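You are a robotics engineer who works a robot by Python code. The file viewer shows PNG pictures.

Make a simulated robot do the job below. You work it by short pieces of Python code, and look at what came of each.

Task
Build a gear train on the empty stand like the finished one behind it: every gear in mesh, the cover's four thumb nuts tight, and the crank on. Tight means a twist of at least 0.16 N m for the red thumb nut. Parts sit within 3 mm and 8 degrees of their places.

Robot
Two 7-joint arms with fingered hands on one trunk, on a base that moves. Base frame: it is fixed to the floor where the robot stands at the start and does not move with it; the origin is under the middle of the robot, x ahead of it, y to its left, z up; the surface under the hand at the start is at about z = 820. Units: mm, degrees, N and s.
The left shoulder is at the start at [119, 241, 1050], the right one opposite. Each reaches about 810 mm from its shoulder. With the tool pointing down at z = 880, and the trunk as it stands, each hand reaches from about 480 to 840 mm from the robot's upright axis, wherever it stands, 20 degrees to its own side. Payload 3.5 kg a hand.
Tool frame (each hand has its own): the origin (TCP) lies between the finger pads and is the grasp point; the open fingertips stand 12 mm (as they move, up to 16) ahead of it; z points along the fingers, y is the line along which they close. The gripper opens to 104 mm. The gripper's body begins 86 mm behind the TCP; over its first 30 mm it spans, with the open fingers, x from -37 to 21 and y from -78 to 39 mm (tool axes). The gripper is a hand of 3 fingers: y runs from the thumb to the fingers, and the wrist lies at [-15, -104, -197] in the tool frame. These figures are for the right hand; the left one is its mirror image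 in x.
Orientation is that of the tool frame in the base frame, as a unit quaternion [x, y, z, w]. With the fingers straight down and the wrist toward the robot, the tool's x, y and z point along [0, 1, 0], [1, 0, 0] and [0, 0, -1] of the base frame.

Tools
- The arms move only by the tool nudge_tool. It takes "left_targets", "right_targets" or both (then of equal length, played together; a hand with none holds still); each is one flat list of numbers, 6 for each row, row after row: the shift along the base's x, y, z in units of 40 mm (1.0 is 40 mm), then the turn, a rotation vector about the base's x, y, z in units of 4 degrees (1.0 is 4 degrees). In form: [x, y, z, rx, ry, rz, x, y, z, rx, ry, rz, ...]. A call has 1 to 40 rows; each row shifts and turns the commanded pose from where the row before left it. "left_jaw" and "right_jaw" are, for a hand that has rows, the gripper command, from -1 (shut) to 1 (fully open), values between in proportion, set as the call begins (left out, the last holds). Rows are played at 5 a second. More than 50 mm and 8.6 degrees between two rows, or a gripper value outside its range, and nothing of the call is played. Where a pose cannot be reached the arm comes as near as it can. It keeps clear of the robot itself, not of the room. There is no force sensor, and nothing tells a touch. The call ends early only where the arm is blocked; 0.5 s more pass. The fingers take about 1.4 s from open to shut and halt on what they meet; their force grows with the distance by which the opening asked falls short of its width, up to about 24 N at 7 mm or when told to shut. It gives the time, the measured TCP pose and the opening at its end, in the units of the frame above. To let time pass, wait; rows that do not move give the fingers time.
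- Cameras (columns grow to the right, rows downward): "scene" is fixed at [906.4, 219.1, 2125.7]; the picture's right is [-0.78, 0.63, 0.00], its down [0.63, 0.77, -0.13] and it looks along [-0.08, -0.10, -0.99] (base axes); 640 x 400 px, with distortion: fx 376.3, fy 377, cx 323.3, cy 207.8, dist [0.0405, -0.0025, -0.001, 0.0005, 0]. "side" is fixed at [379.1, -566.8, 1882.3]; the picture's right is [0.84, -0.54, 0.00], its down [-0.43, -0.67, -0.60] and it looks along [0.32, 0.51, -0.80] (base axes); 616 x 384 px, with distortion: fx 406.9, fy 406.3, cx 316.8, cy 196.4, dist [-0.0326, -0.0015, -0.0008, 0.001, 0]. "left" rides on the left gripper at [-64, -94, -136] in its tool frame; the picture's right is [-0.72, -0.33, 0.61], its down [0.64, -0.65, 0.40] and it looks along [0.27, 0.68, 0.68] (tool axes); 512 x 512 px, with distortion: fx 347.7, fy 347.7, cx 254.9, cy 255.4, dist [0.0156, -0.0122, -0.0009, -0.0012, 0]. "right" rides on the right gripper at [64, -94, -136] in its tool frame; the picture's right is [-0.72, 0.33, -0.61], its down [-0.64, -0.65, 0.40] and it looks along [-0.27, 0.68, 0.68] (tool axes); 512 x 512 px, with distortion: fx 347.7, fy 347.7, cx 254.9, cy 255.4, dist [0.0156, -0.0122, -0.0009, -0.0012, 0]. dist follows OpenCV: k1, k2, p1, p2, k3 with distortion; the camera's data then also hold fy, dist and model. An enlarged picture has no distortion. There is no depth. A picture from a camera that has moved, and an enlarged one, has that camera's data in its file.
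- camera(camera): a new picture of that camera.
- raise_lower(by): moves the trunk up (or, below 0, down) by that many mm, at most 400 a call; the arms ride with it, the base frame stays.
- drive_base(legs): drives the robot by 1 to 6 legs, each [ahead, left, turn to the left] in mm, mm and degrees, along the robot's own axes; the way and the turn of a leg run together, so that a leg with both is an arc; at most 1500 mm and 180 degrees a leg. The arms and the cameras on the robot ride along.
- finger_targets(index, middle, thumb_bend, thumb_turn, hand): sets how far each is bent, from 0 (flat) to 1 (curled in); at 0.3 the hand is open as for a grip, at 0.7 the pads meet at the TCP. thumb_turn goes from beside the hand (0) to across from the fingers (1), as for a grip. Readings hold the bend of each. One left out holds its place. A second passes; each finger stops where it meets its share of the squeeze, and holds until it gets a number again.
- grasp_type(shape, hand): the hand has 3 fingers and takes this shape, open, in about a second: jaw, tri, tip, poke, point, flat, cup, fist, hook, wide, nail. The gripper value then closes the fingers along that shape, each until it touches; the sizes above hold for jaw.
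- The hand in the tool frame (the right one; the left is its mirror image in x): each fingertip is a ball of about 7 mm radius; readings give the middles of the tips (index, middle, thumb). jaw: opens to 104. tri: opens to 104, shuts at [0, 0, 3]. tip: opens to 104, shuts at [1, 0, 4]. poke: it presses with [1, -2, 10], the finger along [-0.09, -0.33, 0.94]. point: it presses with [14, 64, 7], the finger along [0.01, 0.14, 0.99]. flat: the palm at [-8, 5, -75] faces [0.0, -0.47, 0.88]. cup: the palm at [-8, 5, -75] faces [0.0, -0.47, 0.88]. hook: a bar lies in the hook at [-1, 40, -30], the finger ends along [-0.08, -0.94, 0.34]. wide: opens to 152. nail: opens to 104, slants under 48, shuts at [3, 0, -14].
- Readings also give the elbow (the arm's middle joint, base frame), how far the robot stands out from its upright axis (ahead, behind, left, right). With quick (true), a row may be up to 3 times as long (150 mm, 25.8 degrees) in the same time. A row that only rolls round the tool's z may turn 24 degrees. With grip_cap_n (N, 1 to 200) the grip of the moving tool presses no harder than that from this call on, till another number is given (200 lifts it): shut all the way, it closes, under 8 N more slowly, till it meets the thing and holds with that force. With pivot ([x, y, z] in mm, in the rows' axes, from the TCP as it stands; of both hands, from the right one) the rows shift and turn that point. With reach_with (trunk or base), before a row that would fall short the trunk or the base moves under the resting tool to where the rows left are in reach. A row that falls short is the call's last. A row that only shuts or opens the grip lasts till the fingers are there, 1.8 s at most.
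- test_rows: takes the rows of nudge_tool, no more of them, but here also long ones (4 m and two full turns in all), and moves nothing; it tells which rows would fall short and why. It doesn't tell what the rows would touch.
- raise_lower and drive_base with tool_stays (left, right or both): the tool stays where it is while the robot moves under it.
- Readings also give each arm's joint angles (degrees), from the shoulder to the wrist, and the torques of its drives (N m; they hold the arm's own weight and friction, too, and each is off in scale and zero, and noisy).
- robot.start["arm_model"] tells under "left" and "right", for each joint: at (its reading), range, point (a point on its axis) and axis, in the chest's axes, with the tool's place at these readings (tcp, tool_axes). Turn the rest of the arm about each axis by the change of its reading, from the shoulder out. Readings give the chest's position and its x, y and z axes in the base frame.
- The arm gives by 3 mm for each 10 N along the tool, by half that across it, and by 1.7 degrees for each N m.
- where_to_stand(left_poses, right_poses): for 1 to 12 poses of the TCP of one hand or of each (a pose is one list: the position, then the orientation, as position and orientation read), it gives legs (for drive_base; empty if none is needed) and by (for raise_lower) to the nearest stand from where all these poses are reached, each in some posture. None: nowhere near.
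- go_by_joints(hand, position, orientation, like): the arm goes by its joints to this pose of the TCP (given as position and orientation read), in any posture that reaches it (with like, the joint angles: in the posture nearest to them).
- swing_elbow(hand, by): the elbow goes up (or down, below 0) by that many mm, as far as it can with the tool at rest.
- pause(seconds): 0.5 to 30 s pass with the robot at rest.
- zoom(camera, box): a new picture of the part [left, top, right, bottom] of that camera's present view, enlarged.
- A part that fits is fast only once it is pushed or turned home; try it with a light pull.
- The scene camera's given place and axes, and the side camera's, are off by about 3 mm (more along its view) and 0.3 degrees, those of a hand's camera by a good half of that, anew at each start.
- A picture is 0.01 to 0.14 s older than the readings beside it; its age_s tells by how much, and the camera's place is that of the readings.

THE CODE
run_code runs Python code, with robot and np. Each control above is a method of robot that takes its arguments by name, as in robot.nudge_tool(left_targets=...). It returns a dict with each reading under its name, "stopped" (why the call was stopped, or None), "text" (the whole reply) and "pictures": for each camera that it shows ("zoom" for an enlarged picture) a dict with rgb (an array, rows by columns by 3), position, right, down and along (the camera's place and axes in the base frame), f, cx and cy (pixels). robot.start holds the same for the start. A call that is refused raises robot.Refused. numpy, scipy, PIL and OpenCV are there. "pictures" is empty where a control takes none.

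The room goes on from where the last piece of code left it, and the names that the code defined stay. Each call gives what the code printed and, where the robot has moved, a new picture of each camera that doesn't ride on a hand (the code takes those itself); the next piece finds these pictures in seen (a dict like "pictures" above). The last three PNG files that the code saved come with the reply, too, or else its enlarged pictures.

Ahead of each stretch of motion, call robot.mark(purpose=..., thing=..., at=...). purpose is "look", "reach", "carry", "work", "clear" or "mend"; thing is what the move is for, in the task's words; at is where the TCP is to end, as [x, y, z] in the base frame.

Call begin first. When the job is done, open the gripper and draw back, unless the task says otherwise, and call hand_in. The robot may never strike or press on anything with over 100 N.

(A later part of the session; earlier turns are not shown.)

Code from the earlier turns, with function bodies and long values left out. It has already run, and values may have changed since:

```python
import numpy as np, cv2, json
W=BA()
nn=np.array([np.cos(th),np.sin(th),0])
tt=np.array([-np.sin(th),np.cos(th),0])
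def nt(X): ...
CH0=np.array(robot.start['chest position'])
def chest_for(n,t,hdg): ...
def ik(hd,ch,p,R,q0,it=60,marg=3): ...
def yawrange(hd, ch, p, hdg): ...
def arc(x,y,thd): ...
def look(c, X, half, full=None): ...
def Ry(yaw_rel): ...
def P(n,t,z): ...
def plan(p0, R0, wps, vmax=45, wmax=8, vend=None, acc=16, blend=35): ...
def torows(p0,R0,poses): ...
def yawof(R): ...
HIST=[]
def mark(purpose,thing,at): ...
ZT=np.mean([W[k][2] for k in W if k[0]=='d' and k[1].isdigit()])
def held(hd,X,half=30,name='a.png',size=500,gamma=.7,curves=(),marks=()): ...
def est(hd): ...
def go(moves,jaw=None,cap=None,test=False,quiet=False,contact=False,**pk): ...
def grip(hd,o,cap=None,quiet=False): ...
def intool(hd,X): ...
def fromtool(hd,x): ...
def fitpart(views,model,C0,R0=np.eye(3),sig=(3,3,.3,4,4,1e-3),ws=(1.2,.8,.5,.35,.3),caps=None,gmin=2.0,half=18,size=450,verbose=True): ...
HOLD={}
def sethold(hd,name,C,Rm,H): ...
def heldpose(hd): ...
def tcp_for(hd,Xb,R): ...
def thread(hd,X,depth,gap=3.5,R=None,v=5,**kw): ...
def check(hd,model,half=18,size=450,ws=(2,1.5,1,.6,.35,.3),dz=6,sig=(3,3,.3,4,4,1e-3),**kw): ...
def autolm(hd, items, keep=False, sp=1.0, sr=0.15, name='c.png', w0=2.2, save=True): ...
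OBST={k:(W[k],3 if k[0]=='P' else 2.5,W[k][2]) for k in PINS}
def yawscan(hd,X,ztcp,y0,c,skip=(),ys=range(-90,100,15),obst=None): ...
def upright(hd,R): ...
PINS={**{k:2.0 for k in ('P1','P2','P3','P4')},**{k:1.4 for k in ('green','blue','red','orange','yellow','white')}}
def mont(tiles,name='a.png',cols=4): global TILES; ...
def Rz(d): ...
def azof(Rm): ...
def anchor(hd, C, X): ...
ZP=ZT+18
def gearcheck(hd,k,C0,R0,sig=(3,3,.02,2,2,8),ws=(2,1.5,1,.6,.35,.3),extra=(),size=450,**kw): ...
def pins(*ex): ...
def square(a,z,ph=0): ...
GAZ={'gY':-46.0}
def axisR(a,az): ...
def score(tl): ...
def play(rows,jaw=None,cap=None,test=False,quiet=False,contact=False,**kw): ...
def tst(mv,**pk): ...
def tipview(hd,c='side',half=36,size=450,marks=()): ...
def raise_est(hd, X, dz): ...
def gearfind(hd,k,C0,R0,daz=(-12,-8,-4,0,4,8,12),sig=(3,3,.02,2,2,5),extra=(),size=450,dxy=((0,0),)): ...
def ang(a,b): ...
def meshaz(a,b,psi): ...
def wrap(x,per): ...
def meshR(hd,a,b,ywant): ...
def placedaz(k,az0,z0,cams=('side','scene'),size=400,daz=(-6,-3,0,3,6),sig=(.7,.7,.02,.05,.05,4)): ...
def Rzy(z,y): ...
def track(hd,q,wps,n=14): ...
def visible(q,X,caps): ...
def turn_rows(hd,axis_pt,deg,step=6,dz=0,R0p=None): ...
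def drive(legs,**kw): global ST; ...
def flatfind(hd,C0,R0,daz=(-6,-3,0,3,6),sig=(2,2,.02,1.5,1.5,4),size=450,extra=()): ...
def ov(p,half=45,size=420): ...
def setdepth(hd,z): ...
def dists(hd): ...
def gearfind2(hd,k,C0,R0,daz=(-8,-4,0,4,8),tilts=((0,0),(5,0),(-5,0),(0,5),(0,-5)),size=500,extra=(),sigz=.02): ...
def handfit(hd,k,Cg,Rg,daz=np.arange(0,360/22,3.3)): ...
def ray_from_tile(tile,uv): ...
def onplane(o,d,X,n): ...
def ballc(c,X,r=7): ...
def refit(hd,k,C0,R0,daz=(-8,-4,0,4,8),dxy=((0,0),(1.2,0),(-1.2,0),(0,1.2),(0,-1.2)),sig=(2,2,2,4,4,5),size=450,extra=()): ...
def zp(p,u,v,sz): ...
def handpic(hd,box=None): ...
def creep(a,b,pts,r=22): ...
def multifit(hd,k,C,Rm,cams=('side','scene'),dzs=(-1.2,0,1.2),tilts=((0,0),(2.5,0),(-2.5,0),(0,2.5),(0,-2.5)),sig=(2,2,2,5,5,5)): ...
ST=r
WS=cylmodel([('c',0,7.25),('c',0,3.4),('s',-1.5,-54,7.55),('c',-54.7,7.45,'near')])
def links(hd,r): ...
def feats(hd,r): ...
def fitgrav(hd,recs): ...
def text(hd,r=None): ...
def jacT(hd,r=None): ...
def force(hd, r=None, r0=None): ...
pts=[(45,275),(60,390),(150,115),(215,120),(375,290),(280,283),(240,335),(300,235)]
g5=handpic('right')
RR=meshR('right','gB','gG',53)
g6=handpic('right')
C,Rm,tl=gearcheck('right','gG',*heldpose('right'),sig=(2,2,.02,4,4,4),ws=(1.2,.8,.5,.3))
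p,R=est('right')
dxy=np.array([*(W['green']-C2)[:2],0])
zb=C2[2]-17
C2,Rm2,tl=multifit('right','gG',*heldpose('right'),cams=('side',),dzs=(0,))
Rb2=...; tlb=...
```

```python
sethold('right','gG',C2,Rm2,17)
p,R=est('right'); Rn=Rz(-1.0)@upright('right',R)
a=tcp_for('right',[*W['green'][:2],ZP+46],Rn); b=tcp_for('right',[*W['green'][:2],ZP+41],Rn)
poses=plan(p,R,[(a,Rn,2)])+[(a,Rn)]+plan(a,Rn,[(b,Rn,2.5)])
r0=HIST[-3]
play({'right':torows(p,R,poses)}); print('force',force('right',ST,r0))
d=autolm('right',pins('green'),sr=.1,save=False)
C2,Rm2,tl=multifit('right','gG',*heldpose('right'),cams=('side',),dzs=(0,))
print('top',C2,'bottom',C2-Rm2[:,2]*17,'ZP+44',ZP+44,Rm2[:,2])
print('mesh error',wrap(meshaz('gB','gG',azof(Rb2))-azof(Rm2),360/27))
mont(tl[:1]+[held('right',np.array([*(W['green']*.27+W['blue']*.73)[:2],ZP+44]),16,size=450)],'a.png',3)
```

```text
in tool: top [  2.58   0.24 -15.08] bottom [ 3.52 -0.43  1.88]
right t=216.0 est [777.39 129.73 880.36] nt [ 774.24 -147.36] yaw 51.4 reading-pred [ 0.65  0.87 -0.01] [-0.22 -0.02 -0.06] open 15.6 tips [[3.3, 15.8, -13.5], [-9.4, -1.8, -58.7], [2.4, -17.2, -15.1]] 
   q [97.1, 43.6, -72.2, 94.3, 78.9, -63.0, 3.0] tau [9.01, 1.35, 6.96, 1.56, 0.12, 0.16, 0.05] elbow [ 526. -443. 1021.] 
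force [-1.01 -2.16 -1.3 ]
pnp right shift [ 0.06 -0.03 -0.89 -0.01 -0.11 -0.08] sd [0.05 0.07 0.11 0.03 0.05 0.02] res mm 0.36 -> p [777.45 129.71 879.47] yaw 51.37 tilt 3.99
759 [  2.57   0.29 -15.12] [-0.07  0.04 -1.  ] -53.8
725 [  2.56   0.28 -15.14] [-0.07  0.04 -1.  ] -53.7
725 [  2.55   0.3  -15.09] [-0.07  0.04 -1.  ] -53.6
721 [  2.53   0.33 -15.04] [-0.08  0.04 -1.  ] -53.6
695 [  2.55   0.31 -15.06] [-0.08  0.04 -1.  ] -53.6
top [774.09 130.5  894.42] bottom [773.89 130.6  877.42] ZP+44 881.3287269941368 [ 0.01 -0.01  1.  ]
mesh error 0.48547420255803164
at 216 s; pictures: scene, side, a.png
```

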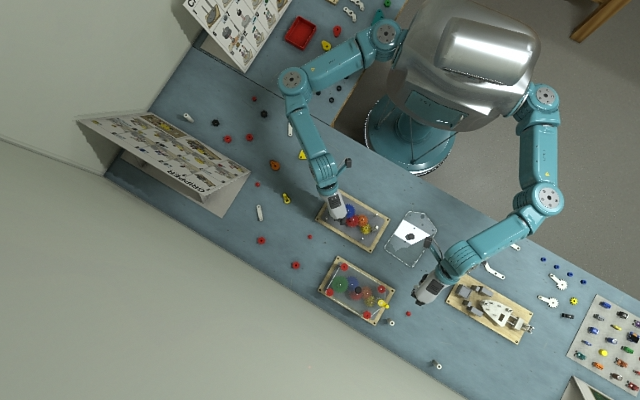

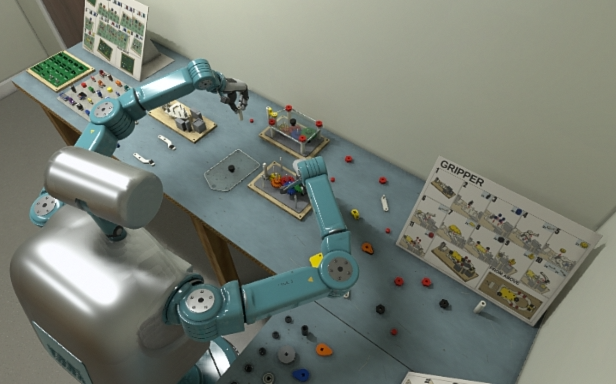

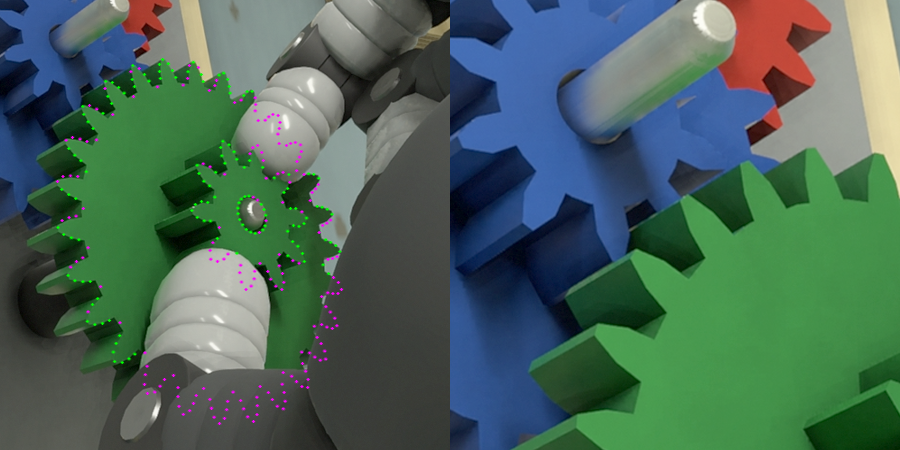

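```python
p,R=est('right'); go({'right':[(p-[0,0,3.2],R,3)]},quiet=True)
p,R=est('right'); mark('clear','green gear',p+[0,0,70])
grip('right',28)
OBST.update({'gRw':(W['red'],24,ZP+26),'gRp':(W['red'],12,ZP+35),'gBw':(W['blue'],26,ZP+35),'gBp':(W['blue'],12,ZP+44),'gGw':(W['green'],29,ZP+44),'gGp':(W['green'],12,ZP+53)})
for k,hd,c in (('P3','left',(2.3,.5)),('P4','left',(2.3,.5)),('P2','left',(2.3,.5)),('P1','right',(-2.3,1.5))):
    print(k,hd); yawscan(hd,W[k],ZP+55-5+1.5,19,c,skip=(k,),ys=range(-75,80,15))
```

```text
right t=218.2 est [777.45 129.69 876.22] nt [ 774.29 -147.42] yaw 51.4 reading-pred [-0.25  0.6   0.86] [-0.16  0.19  0.03] open 28.3 tips [[1.8, 20.4, -13.3], [-9.3, -3.4, -48.2], [2.0, -21.8, -15.3]] 
   q [96.8, 43.6, -72.3, 94.3, 78.7, -62.7, 3.0] tau [9.74, 0.25, 7.78, 1.51, 0.06, 0.75, 0.07] elbow [ 524. -442. 1021.] 
P3 left
-75 [(6.2, 'orange'), (18.8, 'gOp')] | -60 [(-0.2, 'orange'), (18.6, 'gOp')] | -45 [(1.7, 'orange'), (13.3, 'yellow')] | -30 [(3.2, 'orange'), (6.0, 'yellow')] | -15 [(3.6, 'orange'), (4.6, 'yellow')] | 0 [(-4.9, 'shaft'), (9.5, 'yellow')] | 15 [(-11.7, 'shaft'), (7.6, 'yellow')] | 30 [(-3.4, 'shaft'), (11.9, 'yellow')] | 45 [(-8.2, 'shaft'), (11.6, 'white')] | 60 [(-2.5, 'shaft'), (12.7, 'white')] | 75 [(6.9, 'shaft'), (16.4, 'white')] | 
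P4 left
-75 [(28.5, 'gRw'), (29.2, 'yellow')] | -60 [(21.9, 'shaft'), (24.0, 'yellow')] | -45 [(14.9, 'shaft'), (17.7, 'yellow')] | -30 [(10.8, 'shaft'), (11.4, 'yellow')] | -15 [(6.1, 'yellow'), (11.3, 'shaft')] | 0 [(3.6, 'yellow'), (16.1, 'shaft')] | 15 [(5.6, 'yellow'), (23.5, 'shaft')] | 30 [(10.7, 'yellow'), (24.1, 'orange')] | 45 [(17.1, 'yellow'), (26.6, 'gRw')] | 60 [(23.7, 'yellow'), (26.9, 'gRw')] | 75 [(28.6, 'gRw'), (29.7, 'yellow')] | 
P2 left
-75 [(-2.9, 'gGw'), (9.2, 'gGp')] | -60 [(-3.0, 'gGw'), (3.8, 'gGp')] | -45 [(-3.0, 'gGw'), (-0.1, 'gGp')] | -30 [(-3.0, 'gGw'), (-1.5, 'gGp')] | -15 [(-3.0, 'gGw'), (0.2, 'gGp')] | 0 [(-3.0, 'gGw'), (4.3, 'gGp')] | 15 [(-2.6, 'gGw'), (9.8, 'gGp')] | 30 [(0.7, 'gGw'), (15.6, 'gGp')] | 45 [(5.2, 'gGw'), (21.2, 'gGp')] | 60 [(3.4, 'gGw'), (19.8, 'gGp')] | 75 [(-1.3, 'gGw'), (14.5, 'gGp')] | 
P1 right
-75 [(17.5, 'gGw'), (17.7, 'gBw')] | -60 [(12.6, 'gGw'), (22.0, 'gBw')] | -45 [(8.1, 'gGw'), (21.8, 'gGp')] | -30 [(4.2, 'gGw'), (14.2, 'gGp')] | -15 [(2.2, 'gGw'), (8.6, 'gGp')] | 0 [(1.9, 'gGw'), (6.5, 'gGp')] | 15 [(2.2, 'gGw'), (7.7, 'gGp')] | 30 [(0.6, 'gGw'), (4.0, 'gGp')] | 45 [(0.5, 'gGw'), (5.2, 'gGp')] | 60 [(2.0, 'gGw'), (10.8, 'gGp')] | 75 [(5.6, 'gGw'), (11.1, 'gBw')] |
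at 218 s; pictures: scene, side
```

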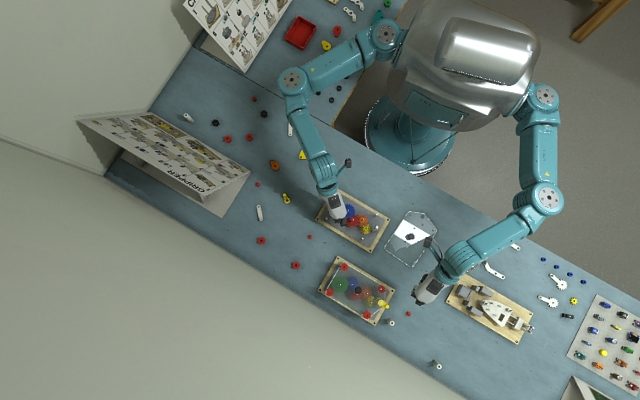

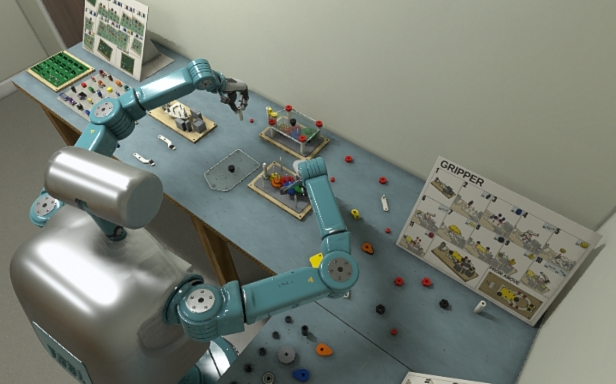

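```python
p,R=est('right'); pl,Rl=est('left')
RL=upright('left',Ry(-22)); A=tcp_for('left',W['P3']+[0,0,8],RL)
mv={'right':[(p+[0,0,20],R,14),(p+[0,0,65],R,30),(P(690,-430,960),Ry(10),45),(P(630,-700,945),Ry(-35),45)],
    'left':[(pl+[0,0,8]-tt*15,Rl,6),(A+[0,0,14]+tt*25,RL,24),(A,RL,10)]}
mark('carry','white sleeve',A)
go(mv,blend=20)
a,tl=placedaz('gG',-53.8,ZP+53,size=400); GAZ['gG']=a
print('mesh error',wrap(meshaz('gB','gG',GAZ['gB'])-GAZ['gG'],360/27))
d=autolm('left',pins('P3','s3'),sr=.1)
C1,R1,tl1=check('left',WS,half=38,dz=22,size=400)
mont(tl+tl1,'a.png',3)
```

```text
!! off [-2.65 -0.62  3.3 ]
right t=222.4 est [ 831.11 -440.03  946.91] nt [ 627.43 -700.5 ] yaw -34.9 reading-pred [-2.65 -0.62  3.3 ] [ 0.16 -0.02  0.12] open 28.2 tips [[1.8, 20.4, -13.3], [-9.3, -3.4, -48.2], [2.0, -21.8, -15.3]] 
   q [97.7, 100.7, -65.7, 85.5, 74.7, -72.5, 25.9] tau [2.49, 2.15, 7.45, 1.22, -0.11, 0.74, 0.11] elbow [ 277. -576. 1066.] 
left t=222.4 est [681.8  220.56 960.2 ] nt [716.   -29.06] yaw -22.0 reading-pred [ 1.28  0.68 -0.23] [0.04 0.28 0.13] open 7.2 tips [[-6.4, 10.5, 3.5], [11.9, 10.3, 4.2], [-0.5, -14.4, 3.3]] 
   q [116.6, 14.9, -83.3, 91.4, 71.5, -75.1, 52.1] tau [13.11, 0.54, 5.63, -0.53, -0.61, 0.55, -0.01] elbow [ 513.  280. 1110.] 
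gG az -54.0 [-0.   -0.05 -0.41] [(424, -60.3), (1284, -54.0), (1272, -54.0), (1224, -53.9), (517, -47.5)]
mesh error 0.7899568103361725
pnp left shift [-1.03  0.52 -1.15  0.13  0.1  -0.1 ] sd [0.18 0.13 0.27 0.06 0.07 0.05] res mm 0.4 -> p [680.77 221.08 959.05] yaw -22.05 tilt 0.40
fit C [680.81 223.95 964.22] shift [-0.2   0.58  0.01] rot [-0.94 -0.99  0.  ] axis [-0.01  0.01  1.  ] sd [0.26 0.16 0.29 0.18 0.22 0.  ] inliers [(113, 229, 0.074)]
  in tool [ 2.86 -0.01 -5.17] was [ 2.29  0.2  -5.16]
at 222 s; pictures: scene, side, c.png, a.png
```

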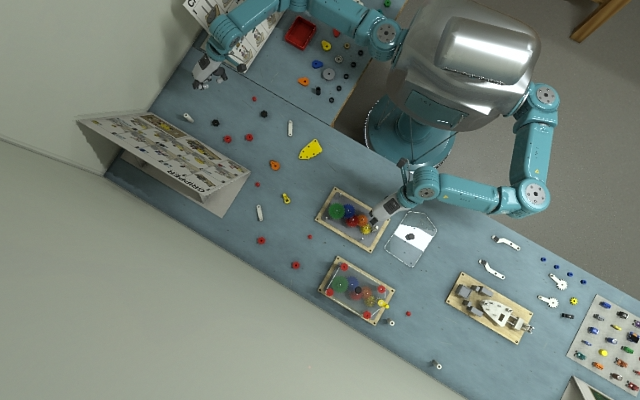

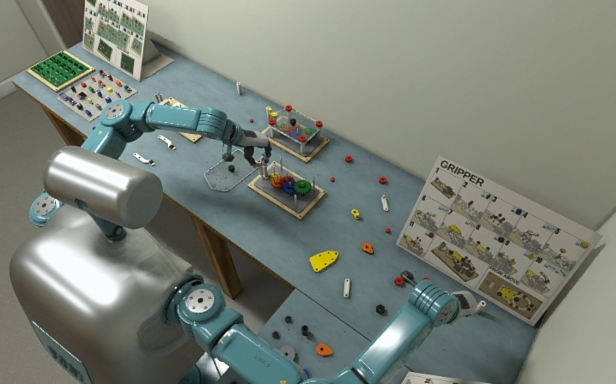

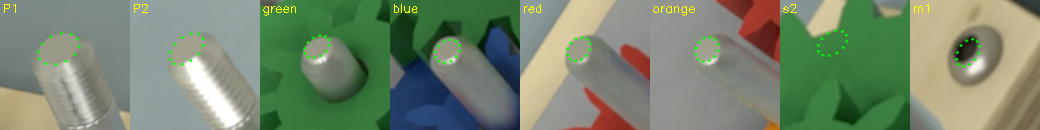

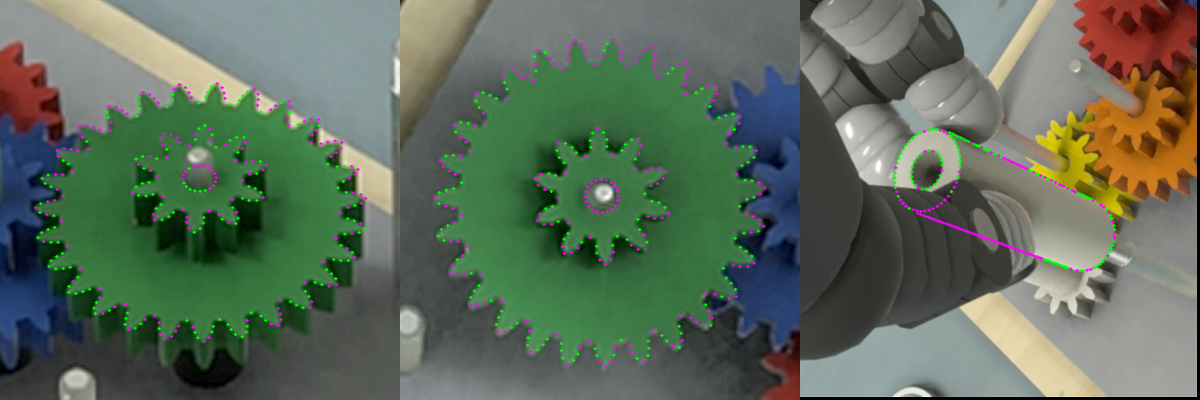

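```python
d=autolm('left',pins('P3','s3','s2'),sr=.1)
def sleevefit(hd,cams=('side','scene'),model=None,sig=(3,3,.5,4,4,1e-3),half=38,dz=27,size=420):
    model=model or WS; C0,R0=heldpose(hd); vs=[look(c,C0-[0,0,dz],half+2) for c in (hd,)+tuple(cams)]
    Ca,Ra,ta=fitpart(vs[:1],model,C0,R0,sig=sig,ws=(2,1.5,1,.6,.35,.3),half=half,size=size,verbose=False)
    C,Rm,tl=fitpart(vs,model,Ca,Ra,sig=sig,ws=(1,.6,.35,.3),half=half,size=size)
    Hh=HOLD[hd]['H']; print('one view: top',intool(hd,Ca),'bottom',Ca-Ra[:,2]*Hh,'| all: top',intool(hd,C),'bottom',C-Rm[:,2]*Hh); return C,Rm,tl
C1,R1,tl1=sleevefit('left'); print(W['P3'])
mont(tl1,'a.png',3)
```

```text
pnp left shift [-0.16 -0.17 -0.07  0.03 -0.07  0.11] sd [0.17 0.12 0.24 0.06 0.06 0.04] res mm 0.22 -> p [680.61 220.9  958.98] yaw -21.94 tilt 0.46
fit C [681.26 224.03 963.56] shift [ 0.62  0.27 -0.61] rot [-0.06  0.41 -0.  ] axis [-0.01  0.01  1.  ] sd [0.14 0.16 0.2  0.18 0.18 0.  ] inliers [(106, 229, 0.088), (104, 229, 0.082), (0, 229, None)]
one view: top [ 2.85 -0.01 -5.19] bottom [681.46 223.04 909.18] | all: top [ 3.14  0.6  -4.58] bottom [681.68 223.25 908.57]
[681.74 223.03 902.68]
at 222 s; pictures: c.png, a.png
```

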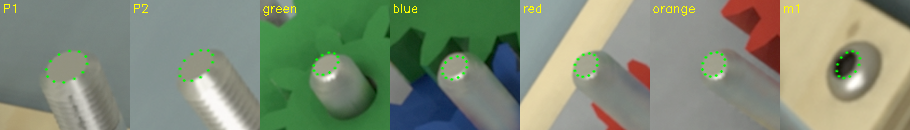

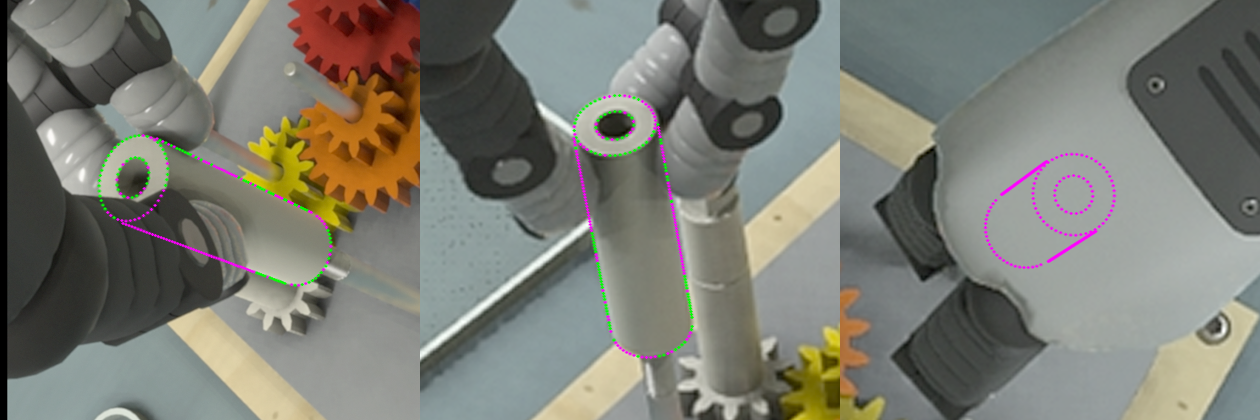

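```python
sethold('left','w1',C1,R1,55)
def threadin(hd,X,depth,v=5):
    p,R=est(hd); C,Rm=heldpose(hd); Hh=HOLD[hd]['H']; B=C-Rm[:,2]*Hh; e=np.array(X)-B
    a=p+[e[0],e[1],0]; a[2]=p[2]+e[2]+3; b=a-[0,0,3+depth]
    poses=(plan(p,R,[(a,R,4)])+[(a,R)]+plan(a,R,[(b,R,v)])) if np.hypot(*e[:2])>.35 else plan(p,R,[(b,R,v)])
    return play({hd:torows(p,R,poses)})
def slidedown(hd,X,zb,v=16):
    p,R=est(hd); C,Rm=heldpose(hd); Hh=HOLD[hd]['H']; b=p+np.array([X[0],X[1],zb+Hh])-C
    return go({hd:[(b,R,v)]},acc=10)
r0=ST; mark('carry','white sleeve',[*W['P3'][:2],ZP+56])
threadin('left',W['P3'],8); print('force',force('left',ST,r0))
C1,R1,tl1=sleevefit('left',cams=('side',)); mont(tl1,'a.png',3)
```

```text
in tool: top [ 3.14  0.6  -4.58] bottom [ 2.4   0.6  50.42]
left t=223.5 est [680.74 220.65 945.12] nt [715.04 -28.6 ] yaw -21.9 reading-pred [2.23 0.52 1.5 ] [-0.13  0.14  0.07] open 7.2 tips [[-6.4, 10.5, 3.5], [11.9, 10.3, 4.2], [-0.5, -14.4, 3.3]] 
   q [115.3, 15.0, -84.0, 91.9, 70.0, -74.2, 52.8] tau [12.73, 0.33, 5.63, -0.29, -0.71, 0.68, 0.02] elbow [ 513.  280. 1100.] 
force [ 1.04 -0.54 -0.74]
fit C [682.9  224.68 947.96] shift [ 2.27  1.37 -2.72] rot [-0.67  0.98 -0.  ] axis [0.02 0.02 1.  ] sd [0.2  0.17 0.24 0.23 0.26 0.  ] inliers [(89, 229, 0.079), (50, 229, 0.084)]
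one view: top [ 2.65 -0.15 -5.56] bottom [680.52 222.77 895.68] | all: top [ 4.08  2.06 -2.83] bottom [681.84 223.49 892.99]
at 224 s; pictures: scene, side, a.png
```

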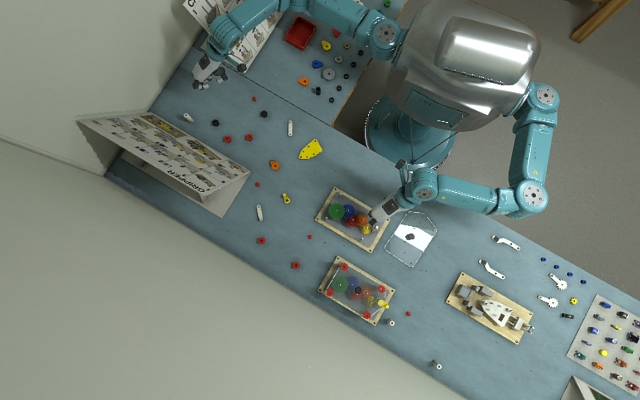

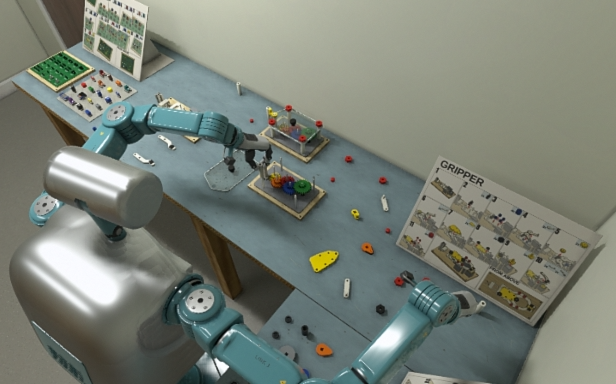

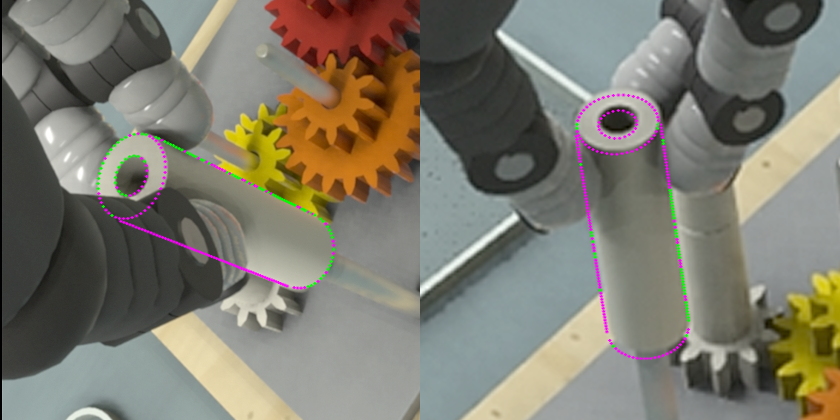

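```python
d=autolm('left',pins('P3','s3','s2'),sr=.1,save=False)
r0=ST
slidedown('left',W['P3'],ZP+6); print('force',force('left',ST,r0))
C1,R1,tl1=sleevefit('left',cams=('side',)); mont(tl1,'a.png',3)
```

```text
pnp left shift [ 1.03 -0.01  0.43 -0.01  0.01  0.02] sd [0.19 0.13 0.23 0.06 0.07 0.06] res mm 0.18 -> p [681.77 220.65 945.56] yaw -21.91 tilt 0.44
left t=225.0 est [681.13 219.93 893.77] nt [715.15 -29.42] yaw -21.9 reading-pred [1.01 1.7  1.15] [-0.11  0.12  0.04] open 7.1 tips [[-6.4, 10.5, 3.5], [11.9, 10.3, 4.2], [-0.5, -14.4, 3.3]] 
   q [110.4, 15.8, -87.9, 94.5, 64.2, -70.3, 56.1] tau [13.36, 0.61, 5.79, -0.04, -0.84, 0.64, -0.01] elbow [ 515.  282. 1075.] 
force [-0.18  0.74  0.84]
fit C [681.31 222.61 898.82] shift [ 0.14 -0.    0.04] rot [ 0.03  0.17 -0.  ] axis [-0.01  0.    1.  ] sd [0.14 0.13 0.18 0.15 0.15 0.  ] inliers [(125, 229, 0.066), (93, 229, 0.095)]
one view: top [ 2.68  0.01 -5.01] bottom [681.62 222.44 843.78] | all: top [ 2.68  0.14 -5.05] bottom [681.59 222.46 843.82]
at 225 s; pictures: scene, side, a.png
```

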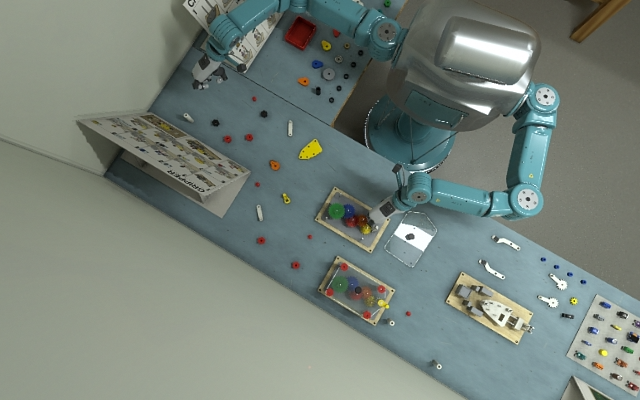

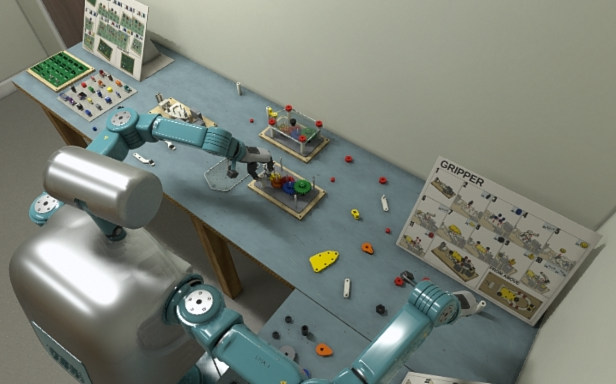

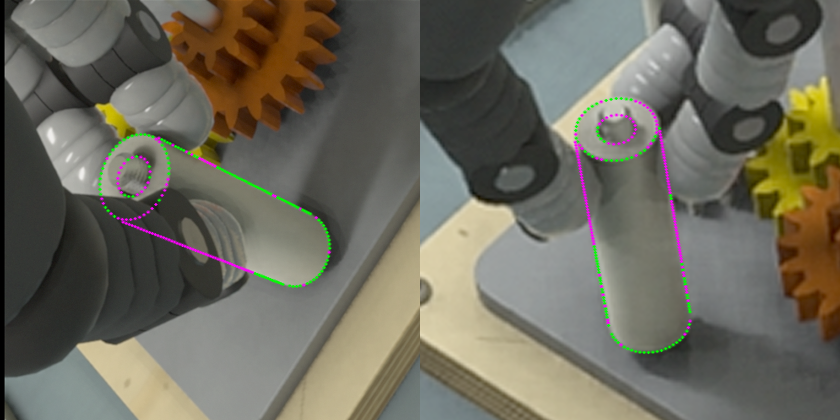

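```python
def reach_ok(hd,ch,p,ya,q0s=None):
    q0s=q0s or ([[110,20,-85,60,65,-70,40],[110,30,-85,90,40,-70,90],[110,30,-85,90,110,-60,-30]] if hd=='left' else [[100,60,-75,80,75,-60,20],[100,60,-75,80,110,-60,-40],[100,60,-75,80,45,-60,80]])
    for q0 in q0s:
        q,e,Pj=ik(hd,ch,p,Ry(ya),q0)
        if e<1: return q
    return None
for n_,t_,h_ in ((255,-49,25.9),(255,-49,18),(255,-49,10),(255,0,18),(255,0,25.9),(255,40,25.9)):
    ch=chest_for(n_,t_,h_); print(n_,t_,h_)
    for hd,k,z in (('left','w2',869),('left','w3',869),('left','w3',930),('right','w4',869),('right','nutA',ZT+12),('right','nutB',ZT+12),('right','nutA',930)):
        ok=[y for y in range(-90,121,15) if reach_ok(hd,ch,np.array([*W[k][:2],z]),y) is not None]; print('  ',hd,k,z,ok)
```

```text
255 -49 25.9
   left w2 869 [-45, -30, -15, 0, 15, 30, 45]
   left w3 869 []
   left w3 930 []
   right w4 869 [-90, -75, -60, -45, -30, -15, 0, 15]
   right nutA 831.3287269941368 [-60, -45, -30, -15, 0, 15, 30, 45, 60]
   right nutB 831.3287269941368 [-90, -75, -60, -45, -30, -15, 0, 15, 30, 45, 60]
   right nutA 930 [-60, -45, -30, -15, 0, 15, 30, 45, 60]
255 -49 18
   left w2 869 [-60, -45, -30, -15, 0, 15, 30, 45, 60, 75]
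   left w3 869 [0, 15, 30, 45]
   left w3 930 [15, 30, 45]
   right w4 869 [-90, -75, -60, -45, -30, -15, 0, 15]
   right nutA 831.3287269941368 [-45, -30, -15, 0, 15, 30, 45]
   right nutB 831.3287269941368 [-75, -60, -45, -30, -15, 0, 15, 30, 45]
   right nutA 930 [-45, -30, -15, 0, 15, 30, 45]
255 -49 10
   left w2 869 [-75, -60, -45, -30, -15, 0, 15, 30, 45, 60, 75, 90]
   left w3 869 [-15, 0, 15, 30, 45, 60]
   left w3 930 [-15, 0, 15, 30, 45, 60]
   right w4 869 [-90, -75, -60, -45, -30, -15, 0]
   right nutA 831.3287269941368 [-15, 0, 15]
   right nutB 831.3287269941368 [-45, -30, -15, 0, 15, 30]
   right nutA 930 [0, 15]
255 0 18
   left w2 869 [-60, -45, -30, -15, 0, 15, 30, 45, 60]
   left w3 869 [-15, 0, 15, 30, 45]
   left w3 930 [0, 15, 30, 45]
   right w4 869 [-90, -75, -60, -45, -30, -15]
   right nutA 831.3287269941368 [-45, -30, -15, 0, 15, 30, 45]
   right nutB 831.3287269941368 [-75, -60, -45, -30, -15, 0, 15, 30, 45]
   right nutA 930 [-45, -30, -15, 0, 15, 30, 45]
255 0 25.9
   left w2 869 [-45, -30, -15, 0, 15, 30, 45]
   left w3 869 []
   left w3 930 []
   right w4 869 [-90, -75, -60, -45, -30, -15]
   right nutA 831.3287269941368 [-75, -60, -45, -30, -15, 0, 15, 30, 45, 60]
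   right nutB 831.3287269941368 [-90, -75, -60, -45, -30, -15, 0, 15, 30, 45, 60]
   right nutA 930 [-75, -60, -45, -30, -15, 0, 15, 30, 45, 60]
255 40 25.9
   left w2 869 [-45, -30, -15, 0, 15, 30, 45]
   left w3 869 [15]
   left w3 930 []
   right w4 869 [-90, -75, -60, -45]
   right nutA 831.3287269941368 [-75, -60, -45, -30, -15, 0, 15, 30, 45, 60]
   right nutB 831.3287269941368 [-90, -75, -60, -45, -30, -15, 0, 15, 30, 45]
   right nutA 930 [-75, -60, -45, -30, -15, 0, 15, 30, 45, 60]
at 225 s; pictures: none, as the robot has not moved
```

```python
print(ST['stands out'],ST['robot x, y, heading'],CH0,ST['trunk travel left (down, up)'])
for n_,t_,h_ in ((257,-49,13),(257,-49,11),(257,-35,12),(257,-49,22)):
    ch=chest_for(n_,t_,h_); print(n_,t_,h_)
    for hd,k,z in (('left','w3',869),('left','w3',900),('right','w4',869),('right','nutA',ZT+12),('right','nutA',900)):
        ok=[y for y in range(-45,81,5) if reach_ok(hd,ch,np.array([*W[k][:2],z]),y) is not None]; print('  ',hd,k,z,ok[:1],ok[-1:])
    for k in ('P1','P2','P3','P4'): print('   ',k,'right',yawrange('right',ch,np.array([*W[k][:2],910]),h_),'left',yawrange('left',ch,np.array([*W[k][:2],910]),h_))
```

```text
[639.0, 240.0, 351.0, 740.0] [137.4, -1.6, 25.9] [  99.9    0.5 1055.8] [-150.0, 604.0]
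257 -49 13
   left w3 869 [-15] [65]
   left w3 900 [-10] [65]
   right w4 869 [-45] [10]
   right nutA 831.3287269941368 [-35] [40]
   right nutA 900 [-30] [40]
    P1 right [-125, 220] left [-200, 75]
    P2 right [-125, 155] left [-145, 60]
    P3 right [-70, 185] left [-235, 110]
    P4 right [-55, 130] left [-210, 120]
257 -49 11
   left w3 869 [-15] [70]
   left w3 900 [-15] [70]
   right w4 869 [-45] [10]
   right nutA 831.3287269941368 [-25] [30]
   right nutA 900 [-25] [30]
    P1 right [-125, 220] left [-215, 85]
    P2 right [-115, 150] left [-155, 70]
    P3 right [-60, 175] left [-235, 110]
    P4 right [-45, 120] left [-215, 120]
257 -35 12
   left w3 869 [-20] [70]
   left w3 900 [-20] [70]
   right w4 869 [-45] [5]
   right nutA 831.3287269941368 [-30] [35]
   right nutA 900 [-30] [35]
    P1 right [-125, 220] left [-195, 65]
    P2 right [-125, 150] left [-145, 60]
    P3 right [-75, 185] left [-235, 110]
    P4 right [-55, 130] left [-210, 120]
257 -49 22
   left w3 869 [15] [30]
   left w3 900 [20] [25]
   right w4 869 [-45] [15]
   right nutA 831.3287269941368 [-45] [65]
   right nutA 900 [-45] [65]
    P1 right [-115, 220] left [-160, 30]
    P2 right [-125, 205] left [-120, 25]
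    P3 right [-100, 240] left [-230, 110]
    P4 right [-90, 160] left [-155, 100]
at 225 s; pictures: none, as the robot has not moved
```

```python
b0=np.array([*ST['robot x, y, heading'][:2],0]); h0=ST['robot x, y, heading'][2]; b1=P(256,-43,0); h1=12.6
def predrive(X,R): 
    Q=Rz(h0-h1); return b0+Q@(np.array(X)-b1),Q@R
XL,RLp=predrive(np.array([*W['w2'][:2],935]),Ry(15)); XR,RRp=predrive(np.array([*W['w4'][:2],940])-nn*8,Ry(-50))
print(nt(XL),yawof(RLp),nt(XR),yawof(RRp))
p,R=est('left'); mark('clear','white sleeve',p+[0,0,45])
grip('left',24,quiet=True)
mark('reach','white sleeve',XL)
go({'left':[(p+[0,0,20],R,14),(p+[0,0,48],R,30),(XL,RLp,45)],'right':[(XR,RRp,12)]},blend=18)
```

```text
[790.79 346.77 935.  ] 28.30000000000001 [ 765.64 -633.2   940.  ] -36.69999999999999
left t=230.1 est [622.2  598.72 935.29] nt [790.98 346.35] yaw 28.3 reading-pred [ 1.72 -0.14  2.  ] [-0.15 -0.07  0.08] open 24.9 tips [[-6.6, 18.9, 3.9], [12.1, 19.1, 3.9], [0.6, -21.7, 4.0]] 
   q [114.2, 44.9, -87.0, 78.0, 63.1, -78.8, 56.9] tau [12.96, -1.11, 5.33, -0.18, -0.7, 0.48, 0.02] elbow [ 438.  413. 1088.] 
right t=230.1 est [ 937.71 -329.02  938.91] nt [ 765.87 -633.25] yaw -36.9 reading-pred [ 0.12  0.85 -0.7 ] [ 0.37  0.27 -0.29] open 28.2 tips [[1.8, 20.4, -13.3], [-9.3, -3.4, -48.2], [2.0, -21.8, -15.3]] 
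   q [101.8, 74.1, -66.0, 69.1, 60.7, -77.6, 34.9] tau [6.61, 1.63, 6.59, 2.12, -0.11, 0.65, 0.06] elbow [ 409. -548. 1053.]
at 230 s; pictures: scene, side
```

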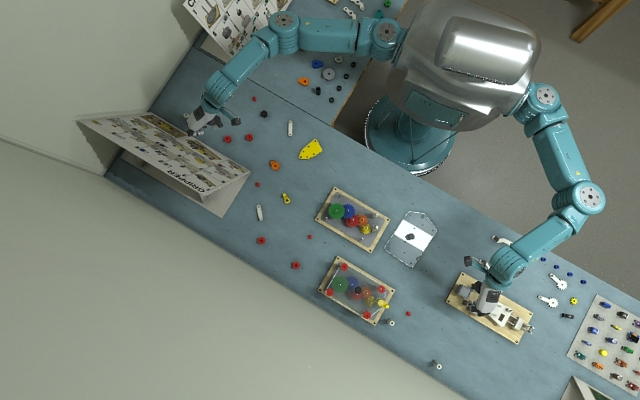

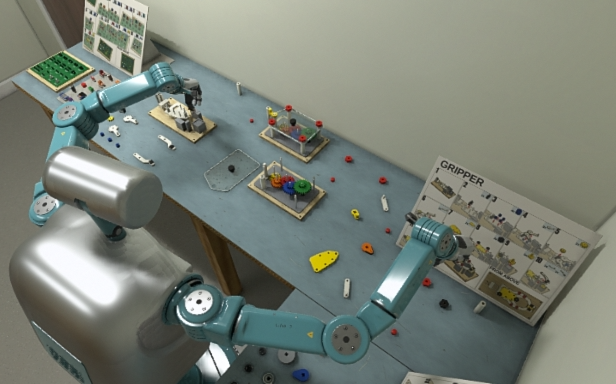

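```python
b0=np.array([*ST['robot x, y, heading'][:2],0]); h0=ST['robot x, y, heading'][2]
dl=Rz(-h0)@(b1-b0); leg=arc(dl[0],dl[1],h1-h0); print(leg)
mark('reach','white sleeve',np.array([*W['w2'][:2],935]))
drive([leg]); print(ST['stands out'])
```

```text
[np.float64(127.80812493016704), np.float64(8.304578913794021), -13.299999999999999]
base [257.71 -42.53] 12.4 None L [993.22 185.28 936.1 ] R [ 741.42 -759.57  937.7 ]
[749.0, 240.0, 498.0, 688.0]
at 232 s; pictures: scene, side
```

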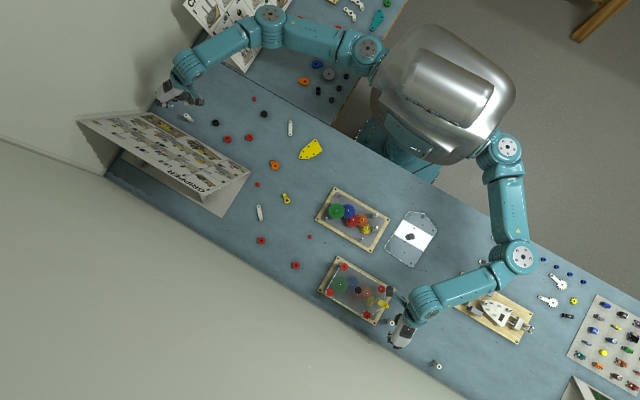

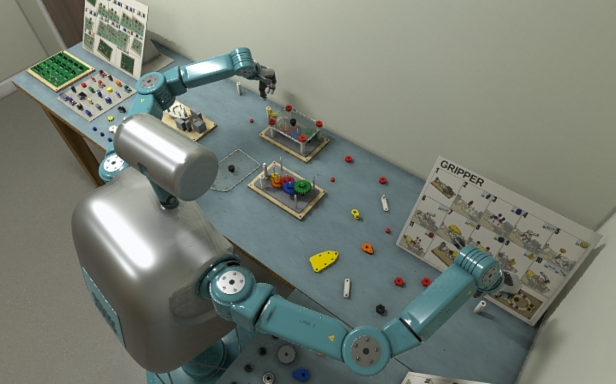

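```python
mark('reach','white sleeve',W['w4']-[0,0,5.5])
ST=robot.grasp_type(shape='jaw',hand='right')
def findsleeve(hd,X,ws=(4,3,2,1.5,1,.6,.35,.3),dxy=((0,0),(3,0),(-3,0),(0,3),(0,-3))):
    p1=look(hd,X-[0,0,25],42); res=[]
    for dd in dxy:
        C,Rm,tl=fitpart([p1],WS,X+[*dd,0],sig=(4,4,.02,.3,.3,1e-3),ws=ws,half=38,verbose=False); res.append((score(tl),C,Rm,tl))
    s,C,Rm,tl=max(res,key=lambda a:a[0]); print(hd,'score',s,'off',C-X,'in tool',intool(hd,C)); return C,Rm,tl
CL,_,tl=findsleeve('left',W['w2']); CR,_,tr=findsleeve('right',W['w4'])
mont(tl+tr,'a.png',2)
```

```text
left score 934 off [-2.1  -1.27  0.  ] in tool [ 5.06 -2.77 61.64]
right score 942 off [-0.3  -0.17 -0.  ] in tool [ 6.83  4.28 63.27]
at 234 s; pictures: scene, side, a.png
```

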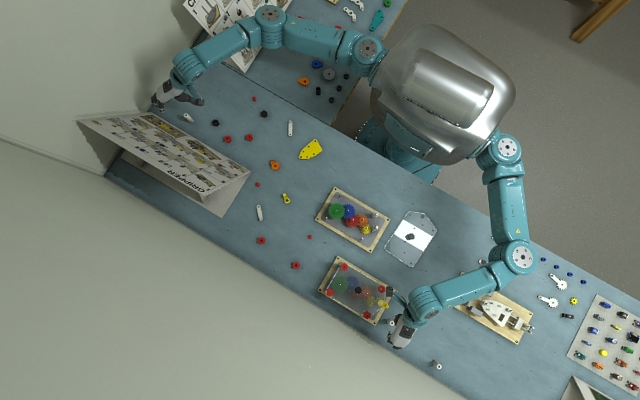

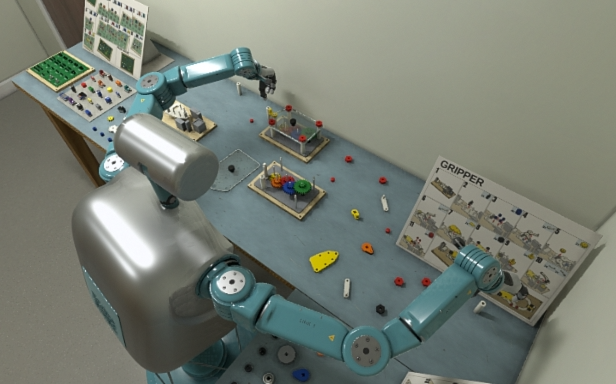

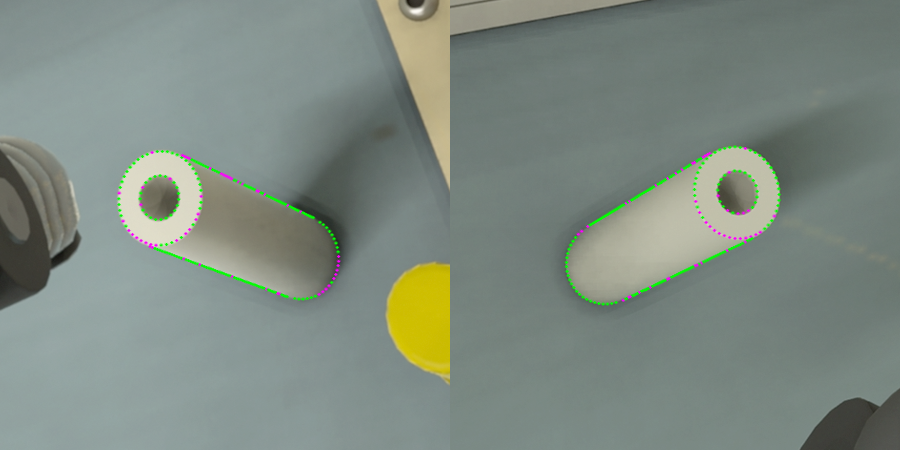

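```python
anchor('left',CL,W['w2']); anchor('right',CR,W['w4'])
RL=Ry(15); GL0=W['w2']-RL@np.array([2.6,1.0,0])-[0,0,5.5]
RR=Ry(-50); GR0=W['w4']-RR@np.array([-2.4,1.5,0])-[0,0,5.5]
go({'right':[(GR0+[0,0,25],RR,14),(GR0,RR,9)],'left':[(GL0+[0,0,25],RL,14),(GL0,RL,9)]},jaw={'right':28,'left':28},blend=8)
CL,_,tl=findsleeve('left',W['w2'],ws=(2,1.5,1,.6,.35,.3),dxy=((0,0),)); CR,_,tr=findsleeve('right',W['w4'],ws=(2,1.5,1,.6,.35,.3),dxy=((0,0),))
mont(tl+tr,'a.png',2)
```

```text
anchor left [ 2.1   1.27 -0.  ]
anchor right [0.3  0.17 0.  ]
right t=238.8 est [ 964.69 -448.73  869.64] nt [ 749.75 -754.89] yaw -49.9 reading-pred [-2.35  1.07  2.66] [ 0.31 -0.08  0.16] open 28.3 tips [[5.6, 20.8, 4.3], [-11.0, 21.5, 3.7], [-0.6, -21.7, 3.2]] 
   q [92.2, 75.0, -67.7, 71.2, 61.0, -68.0, 40.3] tau [6.47, 4.31, 7.02, 1.53, -0.09, 0.64, 0.06] elbow [ 406. -593. 1036.] 
left t=238.8 est [864.74 518.93 869.34] nt [990.9  187.55] yaw 15.0 reading-pred [-0.91  1.76  1.55] [-0.05 -0.1  -0.02] open 27.3 tips [[-5.9, 20.5, 4.2], [10.7, 21.4, 3.1], [0.1, -21.1, 3.4]] 
   q [106.8, 47.1, -88.0, 82.0, 58.0, -73.4, 61.9] tau [12.66, 0.05, 5.6, 0.52, -0.69, 0.39, 0.0] elbow [ 666.  345. 1056.] 
left score 682 off [-0.03  0.    0.  ] in tool [ 1.99  1.37 -5.11]
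right score 839 off [ 0.41  0.06 -0.  ] in tool [-1.73  2.8  -4.8 ]
at 239 s; pictures: scene, side, a.png
```

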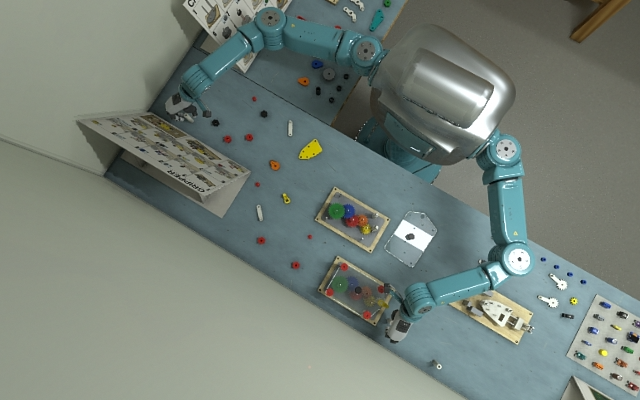

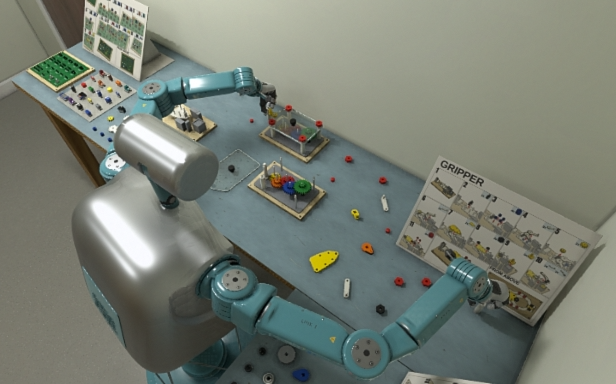

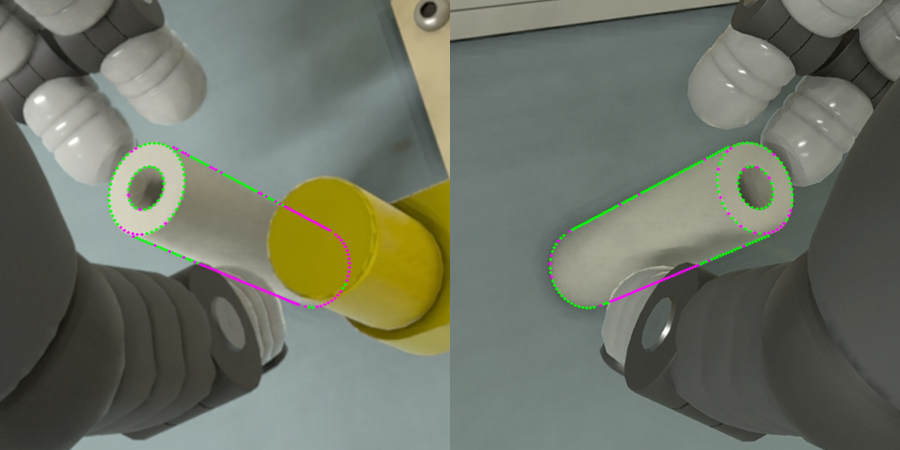

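```python
play({'right':[np.zeros(6)],'left':[np.zeros(6)]},{'right':9.3,'left':9.3},8)
sethold('left','w2',fromtool('left',[2.6,.5,-5.1]),np.eye(3),55); sethold('right','w4',fromtool('right',[-2.3,1.8,-4.8]),np.eye(3),55)
CL,RmL,tl=check('left',WS,half=38,dz=25); CR,RmR,tr=check('right',WS,half=38,dz=25)
mont(tl+tr,'a.png',2)
```

```text
right t=240.1 est [ 964.38 -448.72  869.8 ] nt [ 749.46 -754.78] yaw -49.9 reading-pred [-1.19  0.83  1.76] [0.19 0.12 0.08] open 12.6 tips [[6.5, 10.2, 2.5], [-11.6, 13.0, 3.1], [0.0, -12.1, 1.7]] 
   q [92.2, 75.0, -67.7, 71.2, 61.0, -68.0, 40.2] tau [6.77, 3.88, 7.08, 1.64, -0.13, 0.62, 0.07] elbow [ 408. -595. 1038.] 
left t=240.1 est [864.52 519.06 869.39] nt [990.74 187.74] yaw 15.0 reading-pred [-0.24  1.57  0.96] [-0.03 -0.05 -0.01] open 11.1 tips [[-6.0, 10.2, 3.7], [10.8, 10.4, 3.2], [-0.3, -13.1, 3.4]] 
   q [106.8, 47.2, -88.0, 82.0, 58.0, -73.4, 61.9] tau [12.9, -0.28, 5.51, 0.4, -0.7, 0.47, 0.01] elbow [ 666.  345. 1056.] 
in tool: top [ 2.6  0.5 -5.1] bottom [ 2.67  0.47 49.9 ]
in tool: top [-2.3  1.8 -4.8] bottom [-2.49  1.91 50.2 ]
fit C [863.93 522.35 874.52] shift [0.51 0.88 0.03] rot [-0.3  -1.08 -0.  ] axis [-0.02  0.01  1.  ] sd [0.16 0.3  0.34 0.48 0.23 0.  ] inliers [(92, 229, 0.064)]
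  in tool [ 3.03  1.42 -5.13] was [ 2.6  0.5 -5.1]
fit C [ 964.32 -452.57  874.56] shift [-0.49 -0.94 -0.03] rot [ 4.84 -1.44 -0.  ] axis [-0.03 -0.08  1.  ] sd [0.19 0.28 0.32 0.23 0.19 0.  ] inliers [(133, 229, 0.068)]
  in tool [-3.36  1.84 -4.78] was [-2.3  1.8 -4.8]
at 240 s; pictures: scene, side, a.png
```

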